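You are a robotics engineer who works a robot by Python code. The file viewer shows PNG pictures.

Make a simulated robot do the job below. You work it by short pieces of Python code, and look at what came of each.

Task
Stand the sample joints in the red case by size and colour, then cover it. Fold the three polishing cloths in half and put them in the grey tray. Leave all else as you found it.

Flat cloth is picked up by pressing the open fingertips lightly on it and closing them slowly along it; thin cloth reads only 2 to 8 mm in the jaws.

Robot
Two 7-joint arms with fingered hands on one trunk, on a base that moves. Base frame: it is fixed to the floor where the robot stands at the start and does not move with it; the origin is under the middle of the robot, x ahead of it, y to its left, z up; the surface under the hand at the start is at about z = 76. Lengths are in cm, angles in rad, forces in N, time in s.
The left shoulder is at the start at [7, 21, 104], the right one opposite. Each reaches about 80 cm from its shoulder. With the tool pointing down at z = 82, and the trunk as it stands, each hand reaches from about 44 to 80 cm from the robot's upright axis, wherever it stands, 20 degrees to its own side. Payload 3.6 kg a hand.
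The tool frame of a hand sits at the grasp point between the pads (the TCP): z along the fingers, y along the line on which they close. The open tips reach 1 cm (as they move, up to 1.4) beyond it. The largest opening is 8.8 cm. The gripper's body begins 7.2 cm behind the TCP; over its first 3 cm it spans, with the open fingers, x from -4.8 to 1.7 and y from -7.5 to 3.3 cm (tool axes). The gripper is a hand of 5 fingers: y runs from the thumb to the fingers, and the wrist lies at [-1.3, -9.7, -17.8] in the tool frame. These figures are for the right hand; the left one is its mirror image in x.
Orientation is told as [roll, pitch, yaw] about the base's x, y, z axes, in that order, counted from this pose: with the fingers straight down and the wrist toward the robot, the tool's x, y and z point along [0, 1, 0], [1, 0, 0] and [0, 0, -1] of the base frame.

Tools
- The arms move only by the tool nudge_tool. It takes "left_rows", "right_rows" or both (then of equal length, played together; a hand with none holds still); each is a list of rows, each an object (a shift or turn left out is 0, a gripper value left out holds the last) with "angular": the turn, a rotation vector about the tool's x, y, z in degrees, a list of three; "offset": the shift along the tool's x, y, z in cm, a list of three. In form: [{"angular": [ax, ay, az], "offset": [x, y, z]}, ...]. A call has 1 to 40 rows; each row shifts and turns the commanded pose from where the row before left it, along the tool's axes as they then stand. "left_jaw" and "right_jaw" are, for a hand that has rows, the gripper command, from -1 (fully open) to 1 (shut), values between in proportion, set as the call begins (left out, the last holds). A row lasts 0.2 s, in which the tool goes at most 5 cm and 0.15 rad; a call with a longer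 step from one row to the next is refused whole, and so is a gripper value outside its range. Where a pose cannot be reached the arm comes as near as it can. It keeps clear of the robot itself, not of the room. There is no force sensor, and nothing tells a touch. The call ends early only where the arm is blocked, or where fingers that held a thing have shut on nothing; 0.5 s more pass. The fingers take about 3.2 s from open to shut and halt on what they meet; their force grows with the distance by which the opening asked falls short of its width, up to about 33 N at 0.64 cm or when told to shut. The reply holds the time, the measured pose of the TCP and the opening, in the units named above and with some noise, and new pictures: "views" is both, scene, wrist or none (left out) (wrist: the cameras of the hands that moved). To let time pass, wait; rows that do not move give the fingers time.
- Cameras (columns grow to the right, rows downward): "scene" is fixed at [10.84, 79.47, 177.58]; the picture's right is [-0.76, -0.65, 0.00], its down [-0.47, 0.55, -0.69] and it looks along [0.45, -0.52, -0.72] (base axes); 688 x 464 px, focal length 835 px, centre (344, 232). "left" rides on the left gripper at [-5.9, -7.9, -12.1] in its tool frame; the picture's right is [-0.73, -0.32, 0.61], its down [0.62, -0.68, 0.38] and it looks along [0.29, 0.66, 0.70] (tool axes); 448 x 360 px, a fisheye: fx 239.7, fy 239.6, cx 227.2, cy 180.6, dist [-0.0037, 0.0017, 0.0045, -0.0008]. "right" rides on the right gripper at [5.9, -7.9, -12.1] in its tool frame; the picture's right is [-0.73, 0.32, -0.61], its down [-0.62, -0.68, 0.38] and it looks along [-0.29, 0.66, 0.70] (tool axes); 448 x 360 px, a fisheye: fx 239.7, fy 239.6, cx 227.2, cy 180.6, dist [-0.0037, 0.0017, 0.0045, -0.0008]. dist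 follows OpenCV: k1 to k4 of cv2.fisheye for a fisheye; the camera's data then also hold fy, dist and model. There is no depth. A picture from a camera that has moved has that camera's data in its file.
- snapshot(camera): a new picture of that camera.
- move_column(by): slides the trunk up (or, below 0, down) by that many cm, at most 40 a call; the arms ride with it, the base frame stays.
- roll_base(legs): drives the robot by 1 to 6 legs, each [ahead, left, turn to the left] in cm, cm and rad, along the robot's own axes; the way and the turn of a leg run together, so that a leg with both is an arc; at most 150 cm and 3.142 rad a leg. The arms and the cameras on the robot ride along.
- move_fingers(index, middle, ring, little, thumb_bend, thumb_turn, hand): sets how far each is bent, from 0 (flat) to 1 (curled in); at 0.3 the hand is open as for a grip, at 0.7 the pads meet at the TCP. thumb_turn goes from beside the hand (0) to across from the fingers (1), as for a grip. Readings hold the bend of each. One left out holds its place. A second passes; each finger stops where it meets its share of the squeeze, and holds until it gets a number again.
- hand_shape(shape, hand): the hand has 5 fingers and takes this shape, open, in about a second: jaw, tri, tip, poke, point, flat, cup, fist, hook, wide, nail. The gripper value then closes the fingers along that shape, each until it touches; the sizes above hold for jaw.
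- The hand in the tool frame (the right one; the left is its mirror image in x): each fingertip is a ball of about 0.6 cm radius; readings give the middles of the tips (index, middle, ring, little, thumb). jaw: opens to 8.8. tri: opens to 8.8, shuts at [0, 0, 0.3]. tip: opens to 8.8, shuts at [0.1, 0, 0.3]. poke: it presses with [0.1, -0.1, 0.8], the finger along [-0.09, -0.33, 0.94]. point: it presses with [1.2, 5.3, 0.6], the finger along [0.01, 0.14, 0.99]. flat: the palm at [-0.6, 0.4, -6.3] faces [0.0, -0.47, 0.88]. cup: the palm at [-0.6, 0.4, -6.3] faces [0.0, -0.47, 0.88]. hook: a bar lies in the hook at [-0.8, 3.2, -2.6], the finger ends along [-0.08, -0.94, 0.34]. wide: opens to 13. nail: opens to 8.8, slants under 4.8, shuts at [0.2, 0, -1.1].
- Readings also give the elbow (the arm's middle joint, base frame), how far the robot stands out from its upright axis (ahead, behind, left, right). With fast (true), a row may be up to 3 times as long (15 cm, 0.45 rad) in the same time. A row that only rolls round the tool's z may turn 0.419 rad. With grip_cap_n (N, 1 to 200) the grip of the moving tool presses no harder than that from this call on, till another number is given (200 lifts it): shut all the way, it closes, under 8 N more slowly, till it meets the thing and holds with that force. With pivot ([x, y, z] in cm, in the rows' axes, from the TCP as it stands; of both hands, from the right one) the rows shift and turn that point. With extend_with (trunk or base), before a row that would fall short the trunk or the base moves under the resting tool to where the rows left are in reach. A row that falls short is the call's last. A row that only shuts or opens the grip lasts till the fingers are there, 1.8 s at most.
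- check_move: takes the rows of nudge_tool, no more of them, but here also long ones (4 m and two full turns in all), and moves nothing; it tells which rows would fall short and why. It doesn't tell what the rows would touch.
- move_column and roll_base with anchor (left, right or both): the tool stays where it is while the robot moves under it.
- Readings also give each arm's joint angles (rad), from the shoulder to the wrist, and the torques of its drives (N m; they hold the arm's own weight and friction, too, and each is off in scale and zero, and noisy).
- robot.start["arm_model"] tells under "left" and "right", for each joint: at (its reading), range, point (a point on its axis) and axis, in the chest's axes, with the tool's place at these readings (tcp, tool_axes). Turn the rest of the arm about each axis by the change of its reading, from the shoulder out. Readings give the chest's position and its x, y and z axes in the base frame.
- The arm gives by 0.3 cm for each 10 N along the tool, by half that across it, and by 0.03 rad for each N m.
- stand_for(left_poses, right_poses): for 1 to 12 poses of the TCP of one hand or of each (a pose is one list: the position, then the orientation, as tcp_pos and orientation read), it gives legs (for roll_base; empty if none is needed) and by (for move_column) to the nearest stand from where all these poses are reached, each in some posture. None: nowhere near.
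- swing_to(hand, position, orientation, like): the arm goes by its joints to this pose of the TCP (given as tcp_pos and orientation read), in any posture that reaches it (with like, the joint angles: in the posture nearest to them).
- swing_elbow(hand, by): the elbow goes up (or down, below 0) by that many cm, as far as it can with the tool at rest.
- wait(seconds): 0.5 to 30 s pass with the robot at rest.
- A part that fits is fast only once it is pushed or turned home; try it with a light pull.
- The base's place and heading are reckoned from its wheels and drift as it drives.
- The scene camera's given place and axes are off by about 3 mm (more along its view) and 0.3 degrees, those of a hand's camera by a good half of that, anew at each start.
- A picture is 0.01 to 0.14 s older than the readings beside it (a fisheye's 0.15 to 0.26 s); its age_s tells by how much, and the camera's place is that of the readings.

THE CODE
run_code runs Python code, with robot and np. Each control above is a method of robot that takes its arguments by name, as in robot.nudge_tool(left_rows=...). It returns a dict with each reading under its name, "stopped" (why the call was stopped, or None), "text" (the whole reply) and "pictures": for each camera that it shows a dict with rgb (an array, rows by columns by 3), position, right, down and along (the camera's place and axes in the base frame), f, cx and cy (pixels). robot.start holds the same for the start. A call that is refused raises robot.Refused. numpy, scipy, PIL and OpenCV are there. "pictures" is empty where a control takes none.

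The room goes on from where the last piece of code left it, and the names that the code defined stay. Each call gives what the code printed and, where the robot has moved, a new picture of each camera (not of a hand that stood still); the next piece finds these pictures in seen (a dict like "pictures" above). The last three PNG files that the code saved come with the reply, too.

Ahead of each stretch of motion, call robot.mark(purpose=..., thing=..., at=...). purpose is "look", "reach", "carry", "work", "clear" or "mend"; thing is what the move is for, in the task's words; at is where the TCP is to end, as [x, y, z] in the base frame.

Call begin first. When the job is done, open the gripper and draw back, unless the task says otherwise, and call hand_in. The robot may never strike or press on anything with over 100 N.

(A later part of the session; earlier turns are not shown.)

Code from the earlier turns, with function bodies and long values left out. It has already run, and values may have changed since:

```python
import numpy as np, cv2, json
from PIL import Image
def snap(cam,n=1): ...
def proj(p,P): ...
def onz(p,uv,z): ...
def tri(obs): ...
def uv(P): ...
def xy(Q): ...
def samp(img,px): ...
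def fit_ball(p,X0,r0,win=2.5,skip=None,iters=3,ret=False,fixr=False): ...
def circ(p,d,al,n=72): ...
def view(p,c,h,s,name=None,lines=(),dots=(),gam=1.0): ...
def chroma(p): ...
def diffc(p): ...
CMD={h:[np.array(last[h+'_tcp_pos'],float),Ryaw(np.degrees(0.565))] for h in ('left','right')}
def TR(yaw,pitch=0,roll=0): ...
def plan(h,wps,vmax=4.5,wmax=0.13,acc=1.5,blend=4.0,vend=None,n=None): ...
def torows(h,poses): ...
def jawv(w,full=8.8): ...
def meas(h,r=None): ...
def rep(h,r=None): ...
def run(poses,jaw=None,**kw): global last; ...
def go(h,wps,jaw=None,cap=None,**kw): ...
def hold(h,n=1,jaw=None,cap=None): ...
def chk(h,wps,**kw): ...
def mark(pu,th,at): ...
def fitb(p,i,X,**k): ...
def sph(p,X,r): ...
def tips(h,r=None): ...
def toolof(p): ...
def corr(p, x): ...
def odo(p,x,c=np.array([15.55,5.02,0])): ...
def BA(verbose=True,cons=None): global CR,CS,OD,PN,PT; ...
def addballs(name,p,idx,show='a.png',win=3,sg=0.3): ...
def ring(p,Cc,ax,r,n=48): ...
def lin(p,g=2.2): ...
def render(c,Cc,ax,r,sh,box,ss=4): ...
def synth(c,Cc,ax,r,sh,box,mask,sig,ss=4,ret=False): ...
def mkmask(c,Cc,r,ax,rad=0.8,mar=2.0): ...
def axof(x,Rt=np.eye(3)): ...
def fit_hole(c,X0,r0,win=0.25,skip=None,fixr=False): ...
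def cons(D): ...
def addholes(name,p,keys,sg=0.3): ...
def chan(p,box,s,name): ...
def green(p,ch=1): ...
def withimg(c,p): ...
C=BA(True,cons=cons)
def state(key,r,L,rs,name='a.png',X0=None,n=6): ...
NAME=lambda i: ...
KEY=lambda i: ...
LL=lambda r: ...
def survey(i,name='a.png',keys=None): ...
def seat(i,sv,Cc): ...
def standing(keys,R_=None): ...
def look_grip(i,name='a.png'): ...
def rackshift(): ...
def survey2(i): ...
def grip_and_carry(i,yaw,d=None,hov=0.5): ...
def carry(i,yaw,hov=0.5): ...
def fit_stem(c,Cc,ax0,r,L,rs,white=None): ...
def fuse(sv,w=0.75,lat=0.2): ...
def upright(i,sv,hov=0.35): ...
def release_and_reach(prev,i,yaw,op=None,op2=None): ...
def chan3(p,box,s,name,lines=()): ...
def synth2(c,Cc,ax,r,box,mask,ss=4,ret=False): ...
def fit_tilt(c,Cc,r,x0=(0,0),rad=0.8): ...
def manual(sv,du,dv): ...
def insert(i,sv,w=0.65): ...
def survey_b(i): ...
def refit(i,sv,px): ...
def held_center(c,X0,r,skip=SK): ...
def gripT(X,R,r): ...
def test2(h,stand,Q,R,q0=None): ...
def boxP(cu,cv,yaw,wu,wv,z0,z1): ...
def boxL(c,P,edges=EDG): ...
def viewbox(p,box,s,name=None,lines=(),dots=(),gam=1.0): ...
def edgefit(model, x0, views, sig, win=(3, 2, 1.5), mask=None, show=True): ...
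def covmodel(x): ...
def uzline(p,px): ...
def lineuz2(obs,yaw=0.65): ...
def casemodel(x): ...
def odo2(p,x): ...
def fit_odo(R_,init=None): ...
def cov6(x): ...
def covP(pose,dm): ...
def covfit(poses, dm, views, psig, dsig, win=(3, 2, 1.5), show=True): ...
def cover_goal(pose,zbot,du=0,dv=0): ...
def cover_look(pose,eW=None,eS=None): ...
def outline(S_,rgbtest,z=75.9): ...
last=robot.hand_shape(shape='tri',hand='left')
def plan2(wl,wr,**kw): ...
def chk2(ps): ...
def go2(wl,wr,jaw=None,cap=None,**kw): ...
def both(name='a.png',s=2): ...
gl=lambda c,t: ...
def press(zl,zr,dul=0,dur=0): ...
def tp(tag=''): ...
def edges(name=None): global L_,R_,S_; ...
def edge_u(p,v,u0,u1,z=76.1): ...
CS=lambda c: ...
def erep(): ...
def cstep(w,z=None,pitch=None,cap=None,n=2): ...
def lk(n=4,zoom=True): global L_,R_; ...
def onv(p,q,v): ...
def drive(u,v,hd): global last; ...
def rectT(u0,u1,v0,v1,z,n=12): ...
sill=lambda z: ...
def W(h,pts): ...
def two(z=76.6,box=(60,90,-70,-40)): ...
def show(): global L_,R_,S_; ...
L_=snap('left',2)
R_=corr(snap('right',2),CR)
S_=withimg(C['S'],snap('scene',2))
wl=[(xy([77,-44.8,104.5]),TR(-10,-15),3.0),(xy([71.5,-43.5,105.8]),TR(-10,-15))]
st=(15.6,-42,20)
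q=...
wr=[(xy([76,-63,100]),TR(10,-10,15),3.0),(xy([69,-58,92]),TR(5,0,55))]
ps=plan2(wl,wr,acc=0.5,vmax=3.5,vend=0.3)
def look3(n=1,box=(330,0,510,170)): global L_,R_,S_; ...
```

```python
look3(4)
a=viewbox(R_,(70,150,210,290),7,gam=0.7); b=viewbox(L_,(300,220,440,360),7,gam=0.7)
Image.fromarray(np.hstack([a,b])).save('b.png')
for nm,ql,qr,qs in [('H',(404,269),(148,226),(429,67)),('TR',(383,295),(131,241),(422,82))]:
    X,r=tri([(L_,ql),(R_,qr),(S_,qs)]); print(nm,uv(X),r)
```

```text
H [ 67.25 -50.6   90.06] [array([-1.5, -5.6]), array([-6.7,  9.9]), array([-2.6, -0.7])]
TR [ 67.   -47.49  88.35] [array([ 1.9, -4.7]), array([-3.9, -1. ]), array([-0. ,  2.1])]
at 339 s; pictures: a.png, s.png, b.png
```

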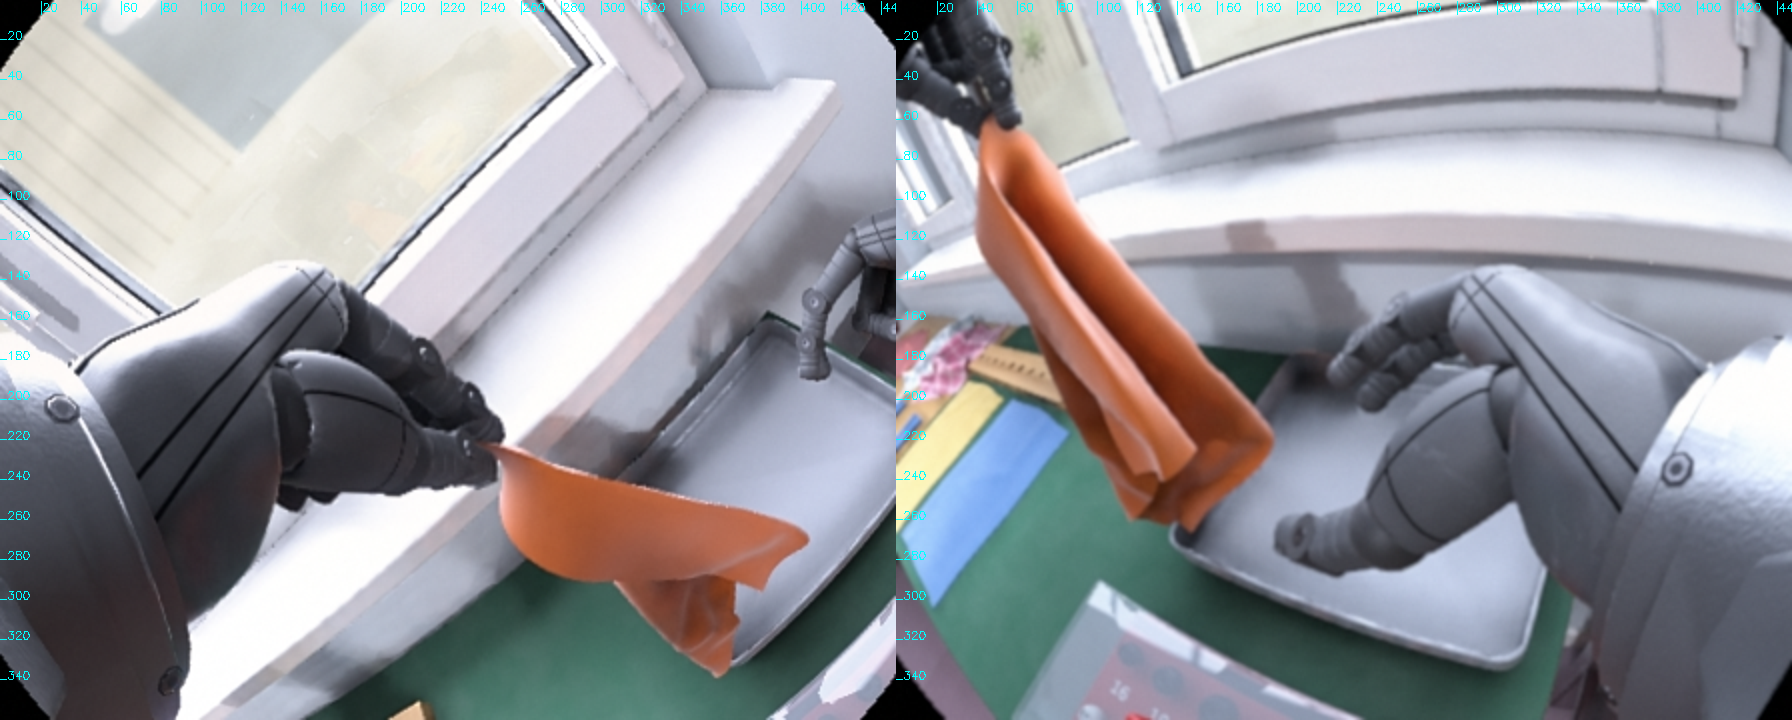

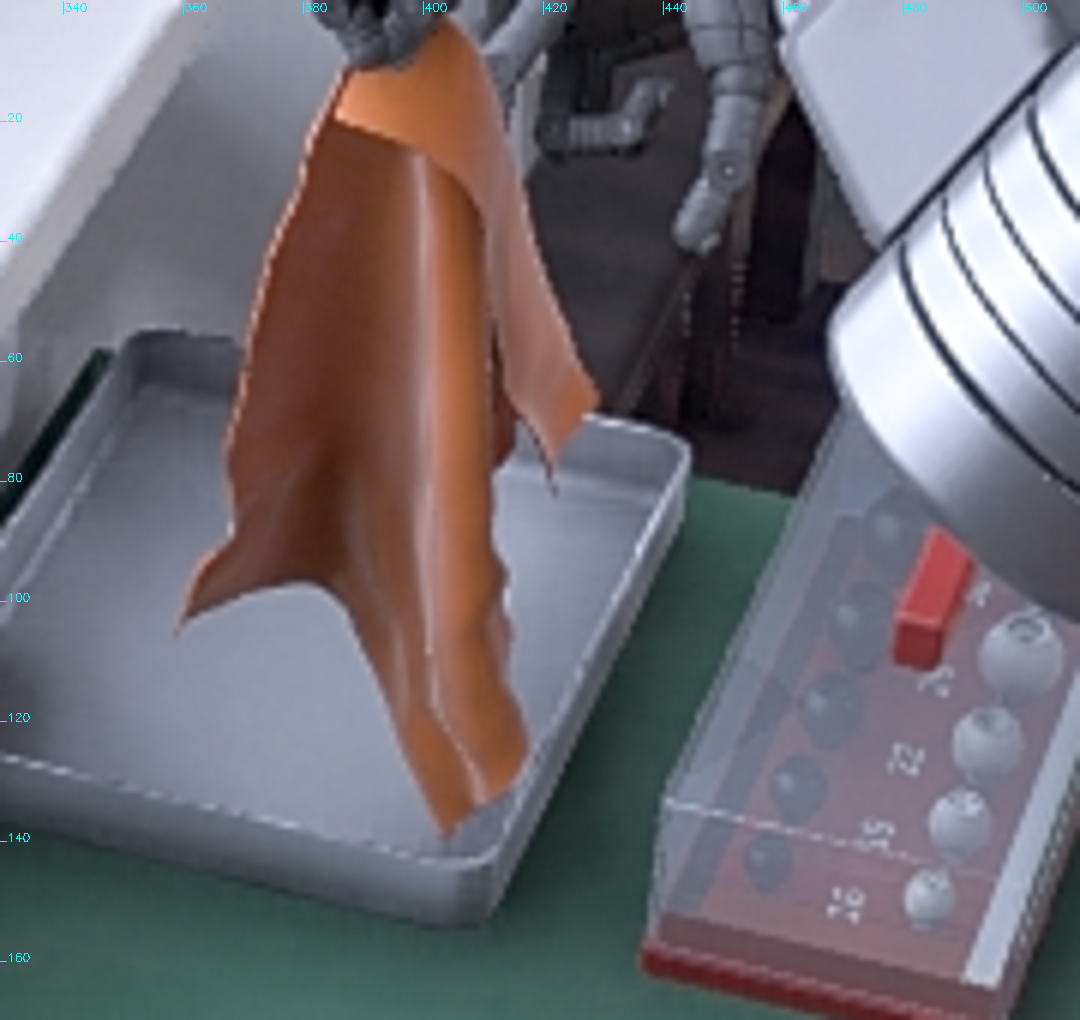

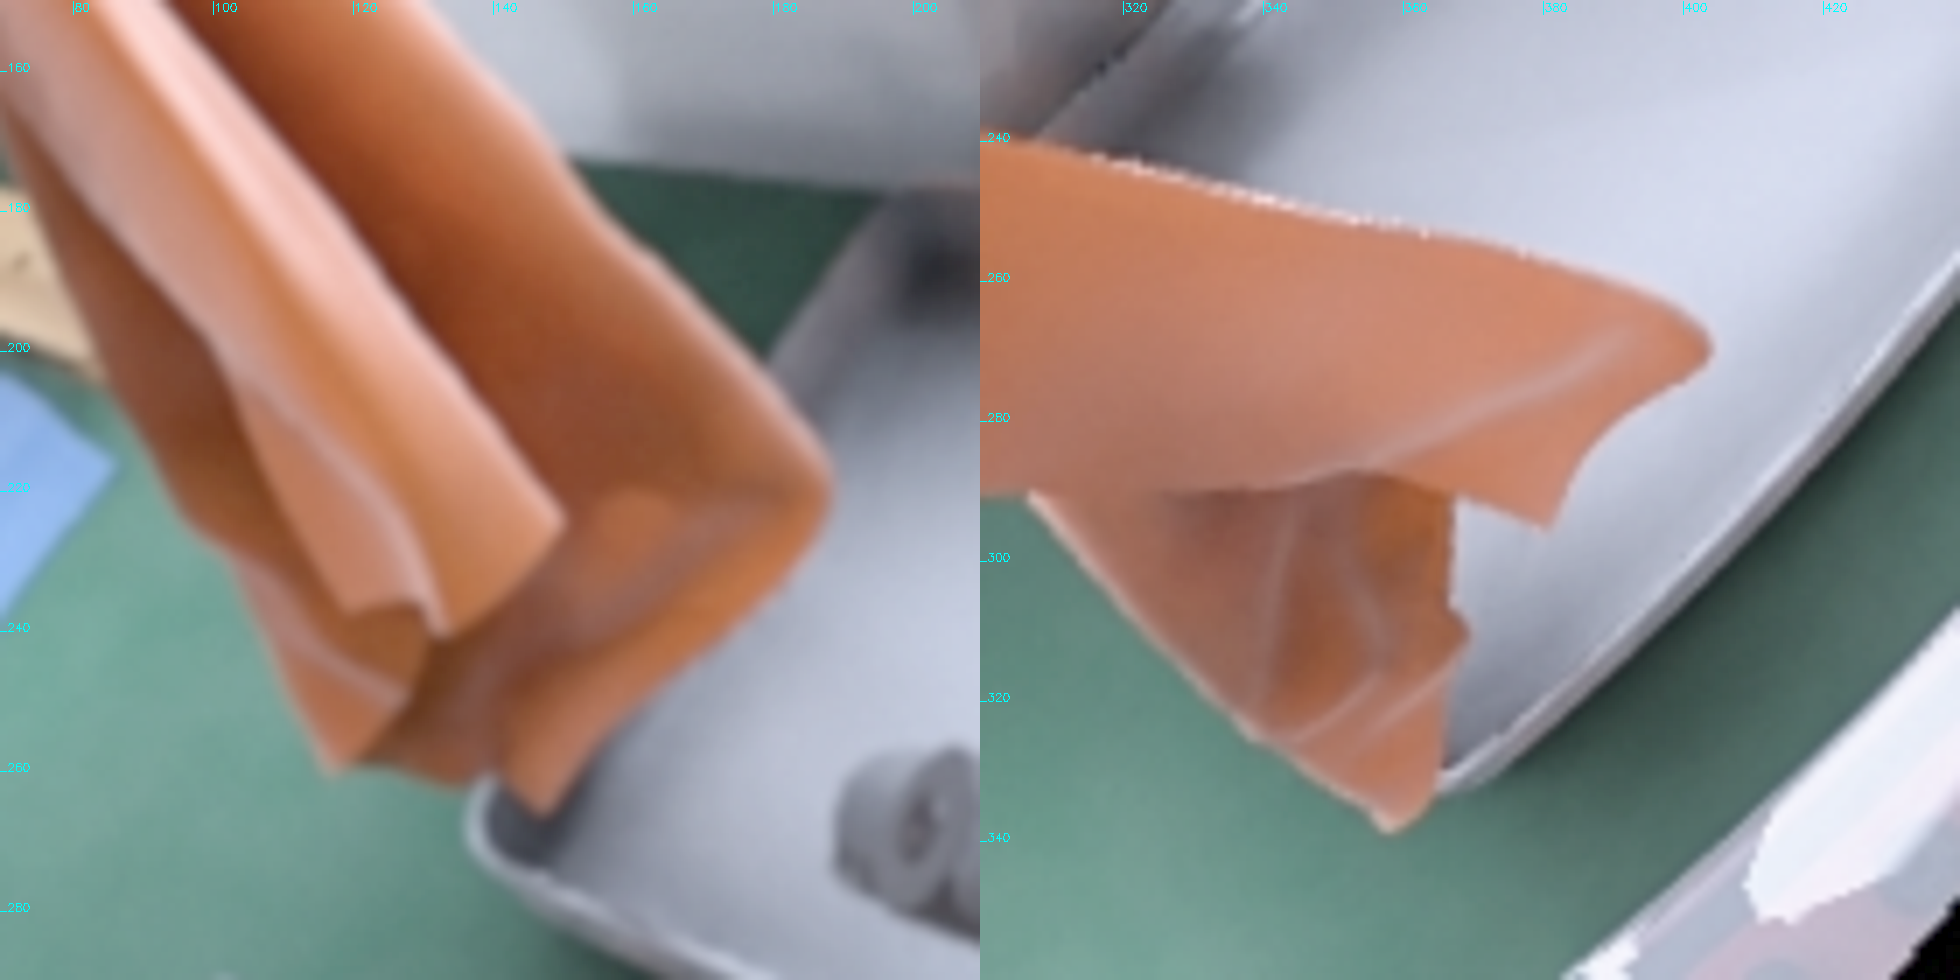

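```python
for nm,obs in [('TR',[(L_,(381,295)),(R_,(119,237)),(S_,(422,82))]),('B1',[(L_,(404,269)),(R_,(133,241)),(S_,(429,67))]),('H',[(L_,(398,264)),(R_,(150,224))]),
   ('lobe2',[(R_,(188,219)),(S_,(413,77))]),('BR',[(R_,(147,267)),(S_,(404,139))]),('low lobe',[(R_,(117,260)),(S_,(404,139)),(L_,(358,338))]),('low lobe b',[(R_,(128,249)),(S_,(417,126)),(L_,(369,310))]),
   ('hairpin mid',[(L_,(340,246)),(R_,(112,177))]),('hem edge mid',[(L_,(353,287)),(R_,(102,203)),(S_,(414,66))])]:
    X,r=tri(obs); print(nm,uv(X),r)
def epi(pa,qa,pb,zs=np.linspace(78,100,12)):
    return proj(pb,np.array([onz(pa,qa,z) for z in zs]))
viewbox(S_,(350,20,450,150),8,'s.png',gam=0.7,lines=[(epi(R_,q,S_),c) for q,c in [((150,224),(255,255,0)),((188,219),(0,255,0)),((147,267),(0,255,255)),((133,241),(255,0,255))]]);
viewbox(L_,(300,220,440,360),7,'b.png',gam=0.7,lines=[(epi(R_,q,L_),c) for q,c in [((150,224),(255,255,0)),((188,219),(0,255,0)),((147,267),(0,255,255)),((133,241),(255,0,255))]]);
```

```text
TR [ 66.79 -46.96  89.08] [array([ 0.3, -1. ]), array([-0.4, -1.2]), array([0.5, 0.7])]
B1 [ 66.61 -50.28  90.23] [array([0.3, 0.3]), array([ 0.6, -1.4]), array([0.4, 0.2])]
H [ 68.2  -50.37  89.76] [array([-2.5, -3.9]), array([-2.8,  5. ])]
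lobe2 [ 70.75 -51.61  86.94] [array([-3.8, 10.1]), array([-4.5, -3.6])]
BR [ 68.07 -42.96  78.73] [array([ 0.7, -1.9]), array([1.4, 0.6])]
low lobe [ 66.61 -40.39  81.21] [array([ 3.5, -1.6]), array([5.5, 0.5]), array([-4.9, -0.6])]
low lobe b [ 67.21 -43.62  82.96] [array([3.4, 6.5]), array([-4.6, -5.5]), array([-2. ,  7.7])]
hairpin mid [ 70.8  -47.    94.34] [array([5.9, 8.4]), array([  4.2, -10.4])]
hem edge mid [ 68.22 -45.76  92.62] [array([ 3.9, -0.9]), array([-1.2, -5.1]), array([0.1, 2.1])]
at 339 s; pictures: s.png, b.png
```

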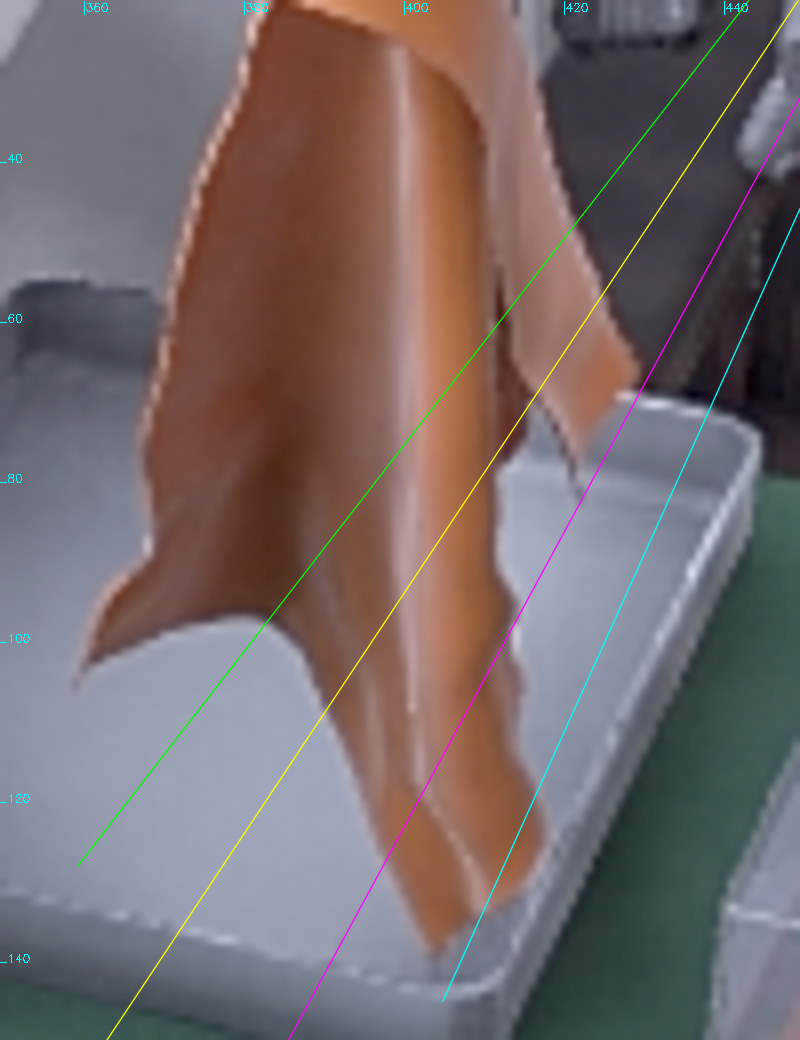

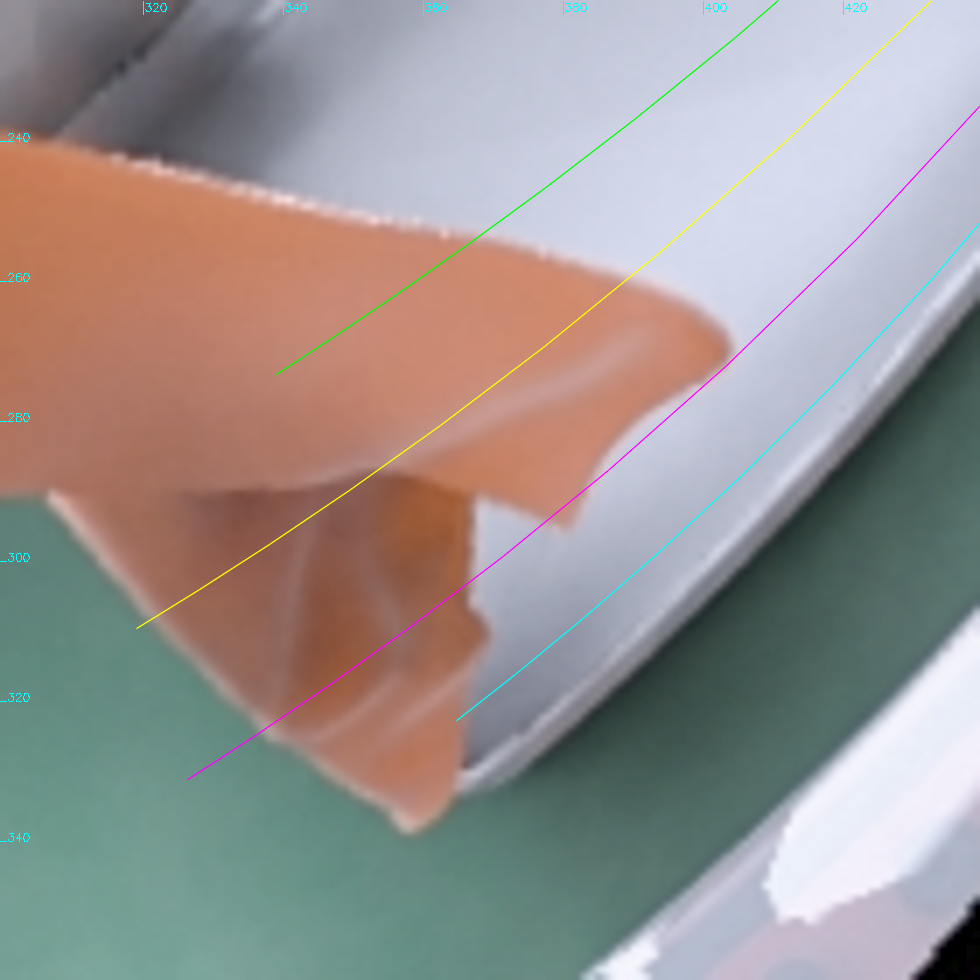

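```python
RG=TR(0,8,62); print('axes',[uv(RG[:,i]) for i in range(3)])
G=xy([67.8,-49.25,91.3])
wp=[(G-2.2*RG[:,2],RG)]
print(chk('right',wp+[(G,RG)]))
mark('mend','orange polishing cloth',G)
go('right',wp,jaw=jawv(3.8),acc=0.8,vmax=2.5,vend=0.5); tp('pre'); look3(2)
a=viewbox(R_,(120,140,280,300),6,gam=0.7,dots=[proj(R_,G)]); b=viewbox(L_,(300,190,448,350),6,gam=0.7,dots=[proj(L_,G)])
Image.fromarray(np.hstack([a,b])).save('b.png')
```

```text
axes [array([0.12, 0.47, 0.87]), array([ 0.99,  0.  , -0.14]), array([-0.07,  0.88, -0.46])]
every row is in reach
right fingertips at the last pose, as now bent (base frame): [[83.2, -21.3, 91.4], [83.3, -22.1, 90.1], [81.7, -27.9, 91.7], [81.8, -28.9, 91.2], [77.4, -23.9, 91.6]]
None
right t 340.4 stop None uv [ 67.9  -51.08  92.36] err [-0.04  0.11  0.04] rot err [-0.08 -0.13 -0.1 ] w 3.67 chest z 103.96
   tips [[0.73, 2.46, 0.29], [-0.66, 2.46, 0.35], [-2.1, -0.56, -4.61], [-3.08, -0.72, -5.17], [0.01, -2.57, 0.23]] q [1.557, 1.098, -1.649, 2.018, -1.653, 0.393, -1.724] tau [7.76, -1.52, 6.77, -0.59, -0.11, -0.86, 0.0]
left w 0.0 bend [0.69, 0.71, 1.0, 1.0, 0.7, 1.0] | idx [ 71.84 -44.2  105.6 ] mid [ 71.78 -42.64 105.48] th [ 71.24 -43.35 105.43] | tool z [0.37 0.4  0.34] y [ 0.4   0.04 -0.36]
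right w 3.67 bend [0.53, 0.53, 0.95, 0.96, 0.54, 1.0] | idx [ 70.41 -50.49  92.52] mid [ 70.24 -51.09  91.28] th [ 65.34 -50.87  92.61] | tool z [0.29 0.35 0.23] y [ 2.46  2.46 -2.57]
at 340 s; pictures: scene, right, a.png, s.png, b.png
```

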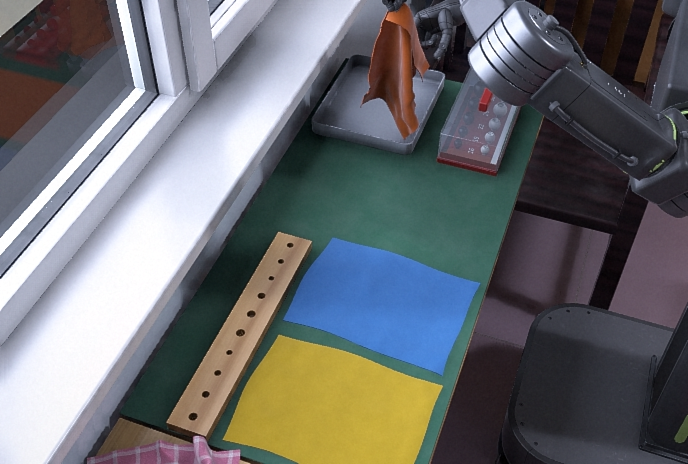

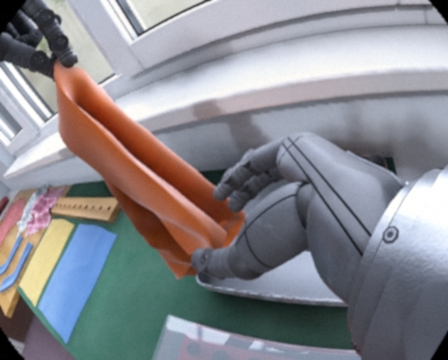

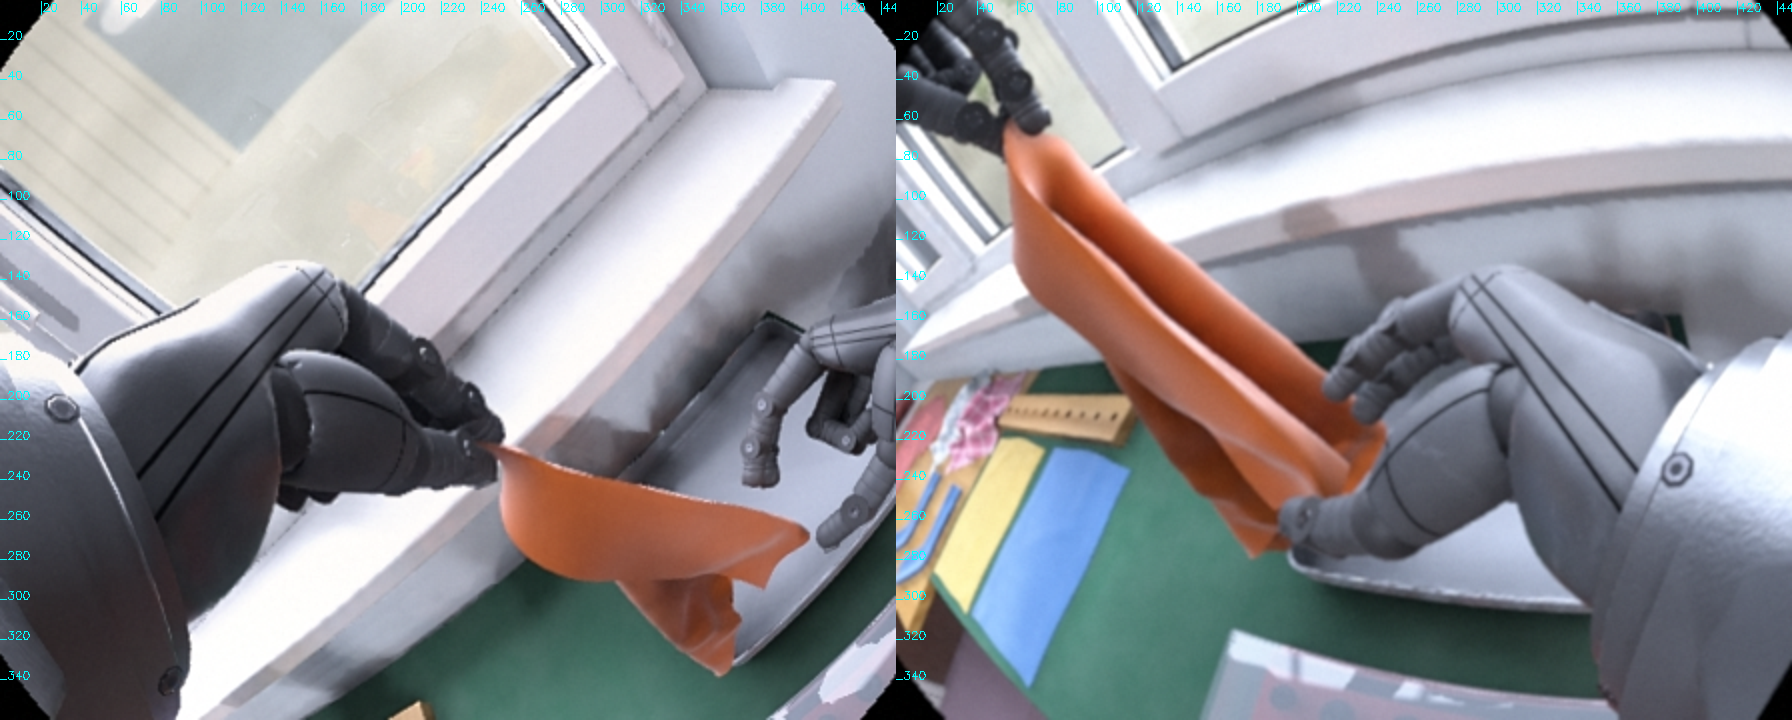

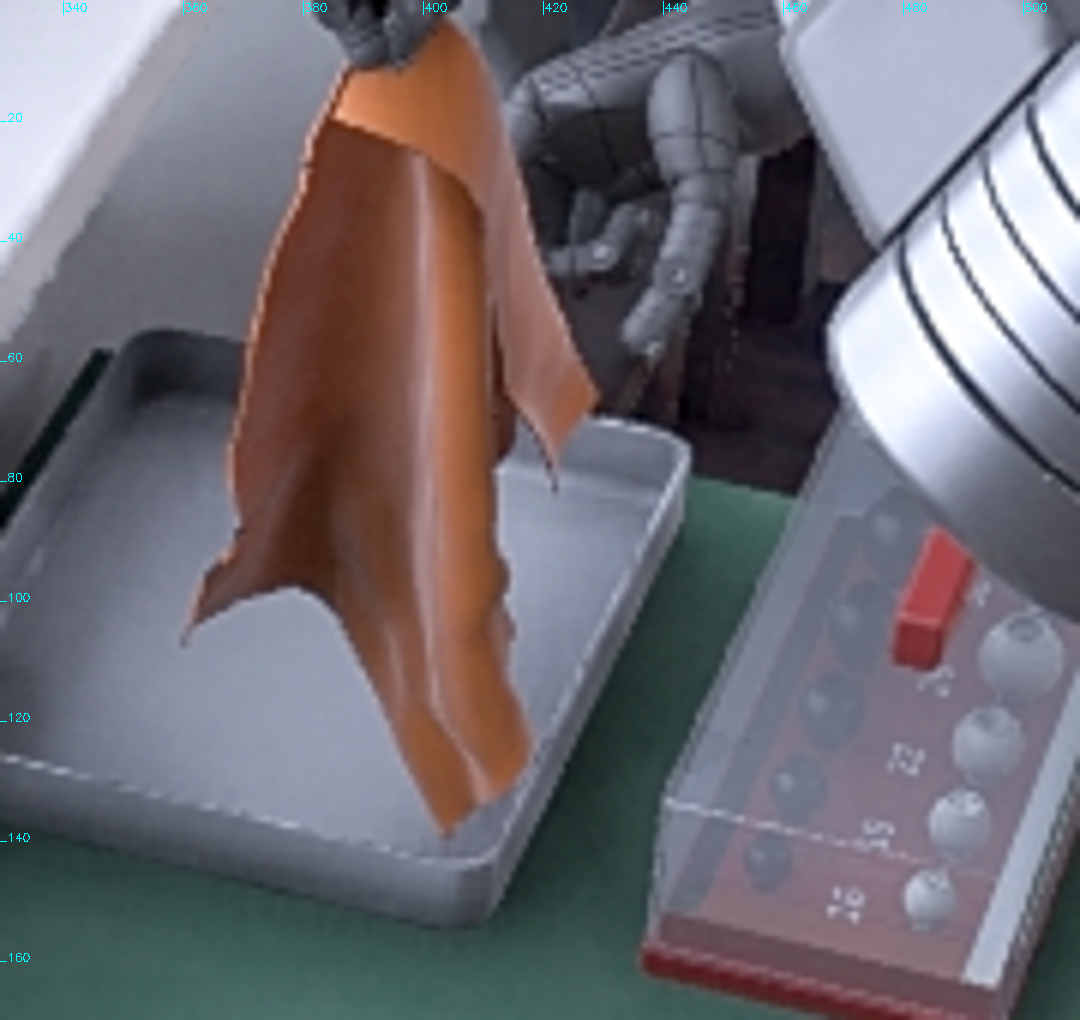

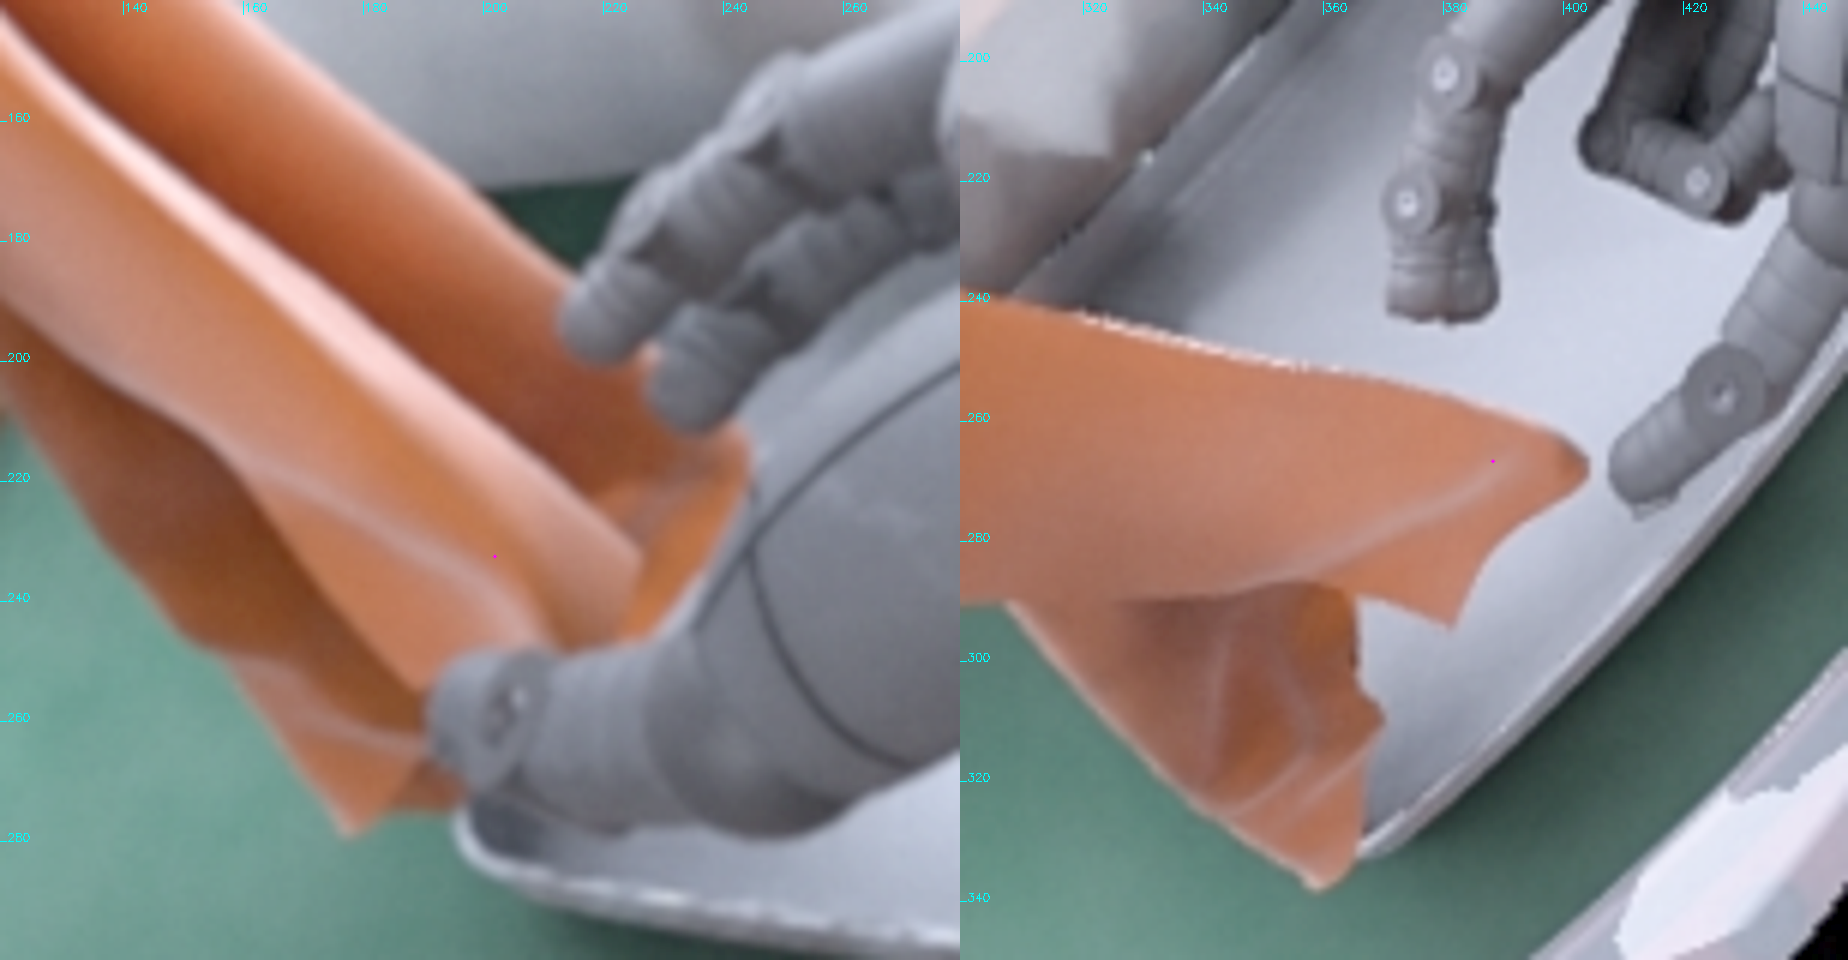

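```python
G2=G+0.35*RG[:,2]+xy([-0.15,0,0.1])
go('right',[(G2,RG)],acc=0.5,vmax=1.0,vend=0.4)
run({'right':[tuple(CMD['right'])]*4},jawv(0),grip_cap_n=6); tp('shut'); look3(1)
a=viewbox(R_,(120,140,280,300),6,gam=0.7); b=viewbox(L_,(300,190,448,350),6,gam=0.7)
Image.fromarray(np.hstack([a,b])).save('b.png')
```

```text
right t 341.9 stop None uv [ 67.6  -48.81  91.26] err [-0.03  0.13  0.02] rot err [-0.08 -0.13  0.01] w 3.67 chest z 103.96
   tips [[0.73, 2.46, 0.29], [-0.66, 2.46, 0.35], [-2.1, -0.56, -4.61], [-3.08, -0.72, -5.17], [0.01, -2.57, 0.23]] q [1.518, 1.045, -1.641, 2.033, -1.854, 0.389, -1.534] tau [8.02, 0.1, 6.34, 0.0, -0.16, -0.9, -0.11]
right t 345.1 stop None uv [ 67.59 -48.83  91.24] err [-0.03  0.11  0.  ] rot err [-0.13 -0.15  0.02] w 0.0 chest z 103.96
   tips [[0.97, 0.31, 0.38], [-0.7, 0.42, 0.43], [-2.07, -0.55, -5.42], [-3.0, -0.47, -5.8], [-0.1, -0.65, 0.36]] q [1.518, 1.045, -1.641, 2.033, -1.854, 0.389, -1.536] tau [8.11, -0.51, 7.0, -0.5, -0.04, -0.86, -0.03]
left w 0.0 bend [0.69, 0.71, 1.0, 1.0, 0.7, 1.0] | idx [ 71.84 -44.2  105.59] mid [ 71.78 -42.64 105.47] th [ 71.24 -43.35 105.42] | tool z [0.37 0.4  0.34] y [ 0.4   0.04 -0.36]
right w 0.0 bend [0.67, 0.7, 1.0, 1.0, 0.19, 1.0] | idx [ 67.99 -48.04  91.87] mid [ 67.9  -48.79  90.37] th [ 66.92 -48.56  91.07] | tool z [0.38 0.43 0.36] y [ 0.31  0.42 -0.65]
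at 346 s; pictures: scene, right, a.png, s.png, b.png
```

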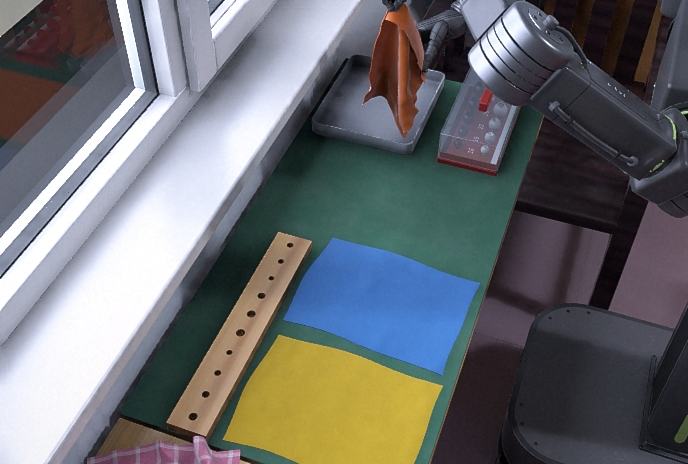

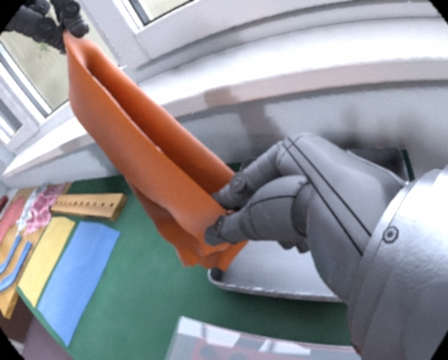

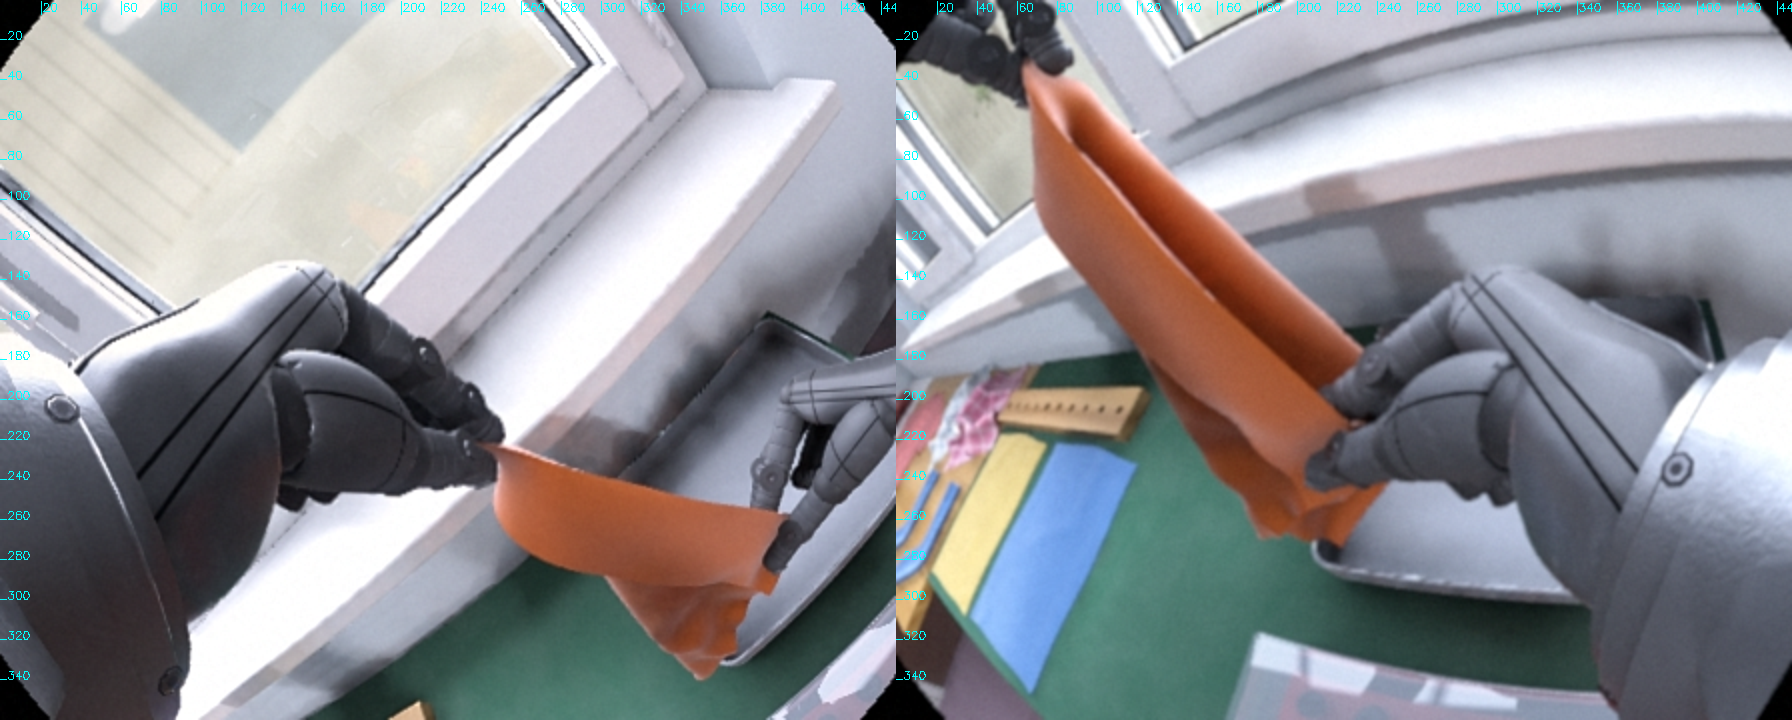

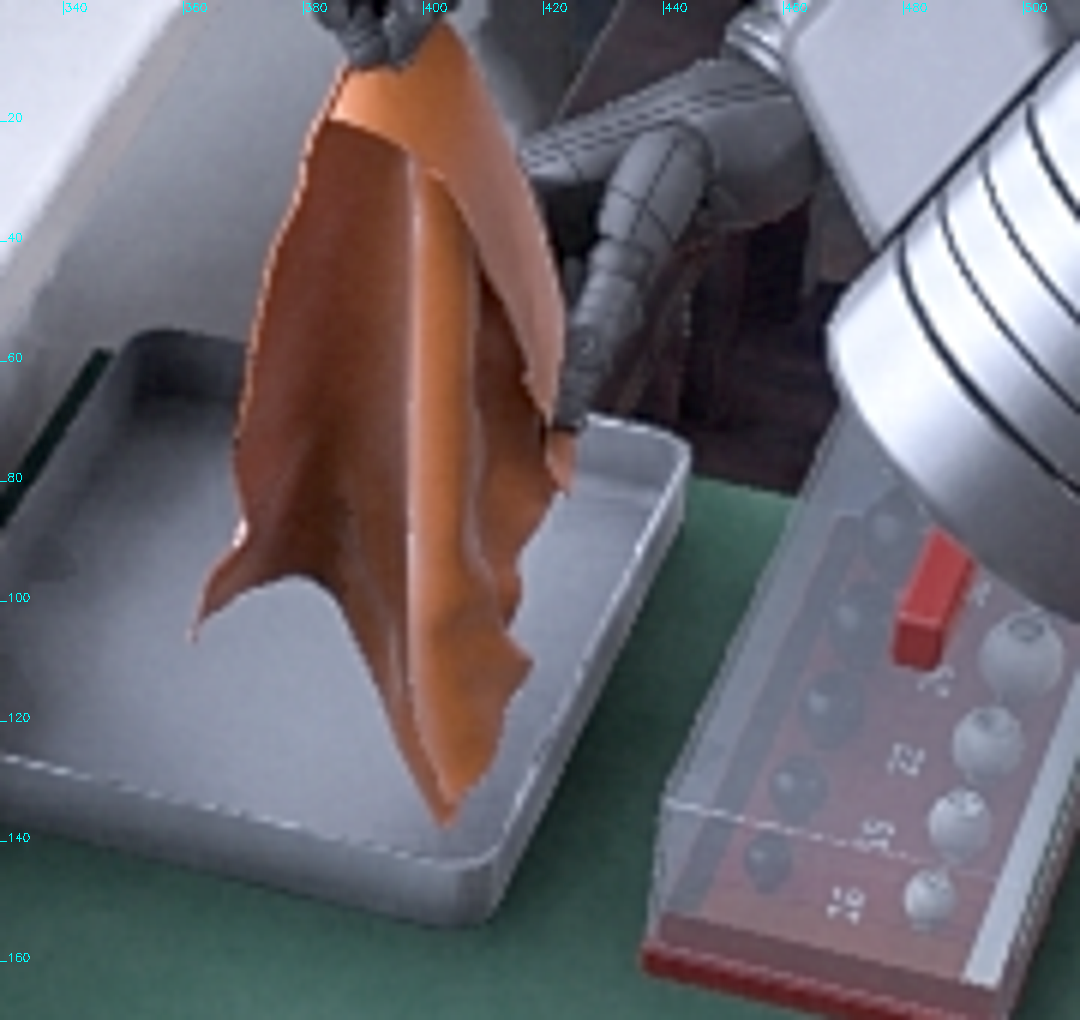

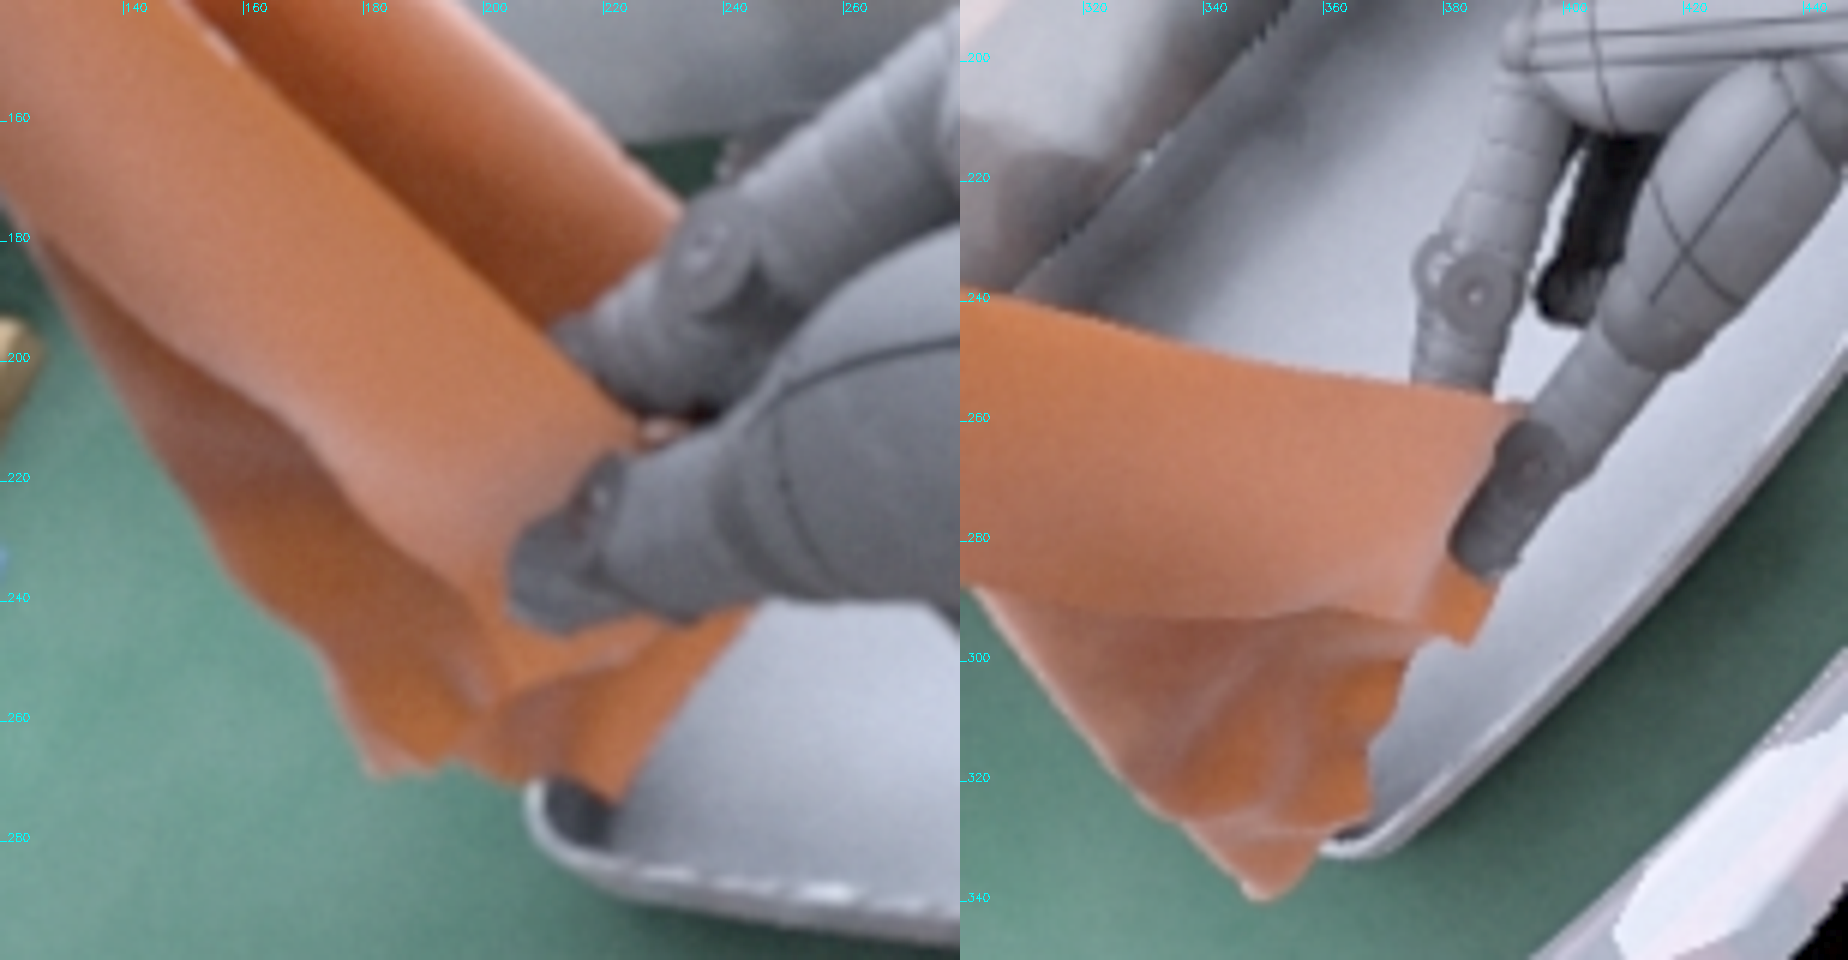

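```python
look3(1,box=(300,0,520,190))
for h in CMD: print(h, uv(CMD[h][0]), uv(meas(h)[0]))
tp()
```

```text
left [ 71.5 -43.5 105.8] [ 71.51 -43.35 105.84]
right [ 67.63 -48.94  91.24] [ 67.59 -48.83  91.24]
left w 0.0 bend [0.69, 0.71, 1.0, 1.0, 0.7, 1.0] | idx [ 71.84 -44.2  105.59] mid [ 71.78 -42.64 105.47] th [ 71.24 -43.35 105.42] | tool z [0.37 0.4  0.34] y [ 0.4   0.04 -0.36]
right w 0.0 bend [0.67, 0.7, 1.0, 1.0, 0.19, 1.0] | idx [ 67.99 -48.04  91.87] mid [ 67.9  -48.79  90.37] th [ 66.92 -48.56  91.07] | tool z [0.38 0.43 0.36] y [ 0.31  0.42 -0.65]
at 350 s; pictures: a.png, s.png
```

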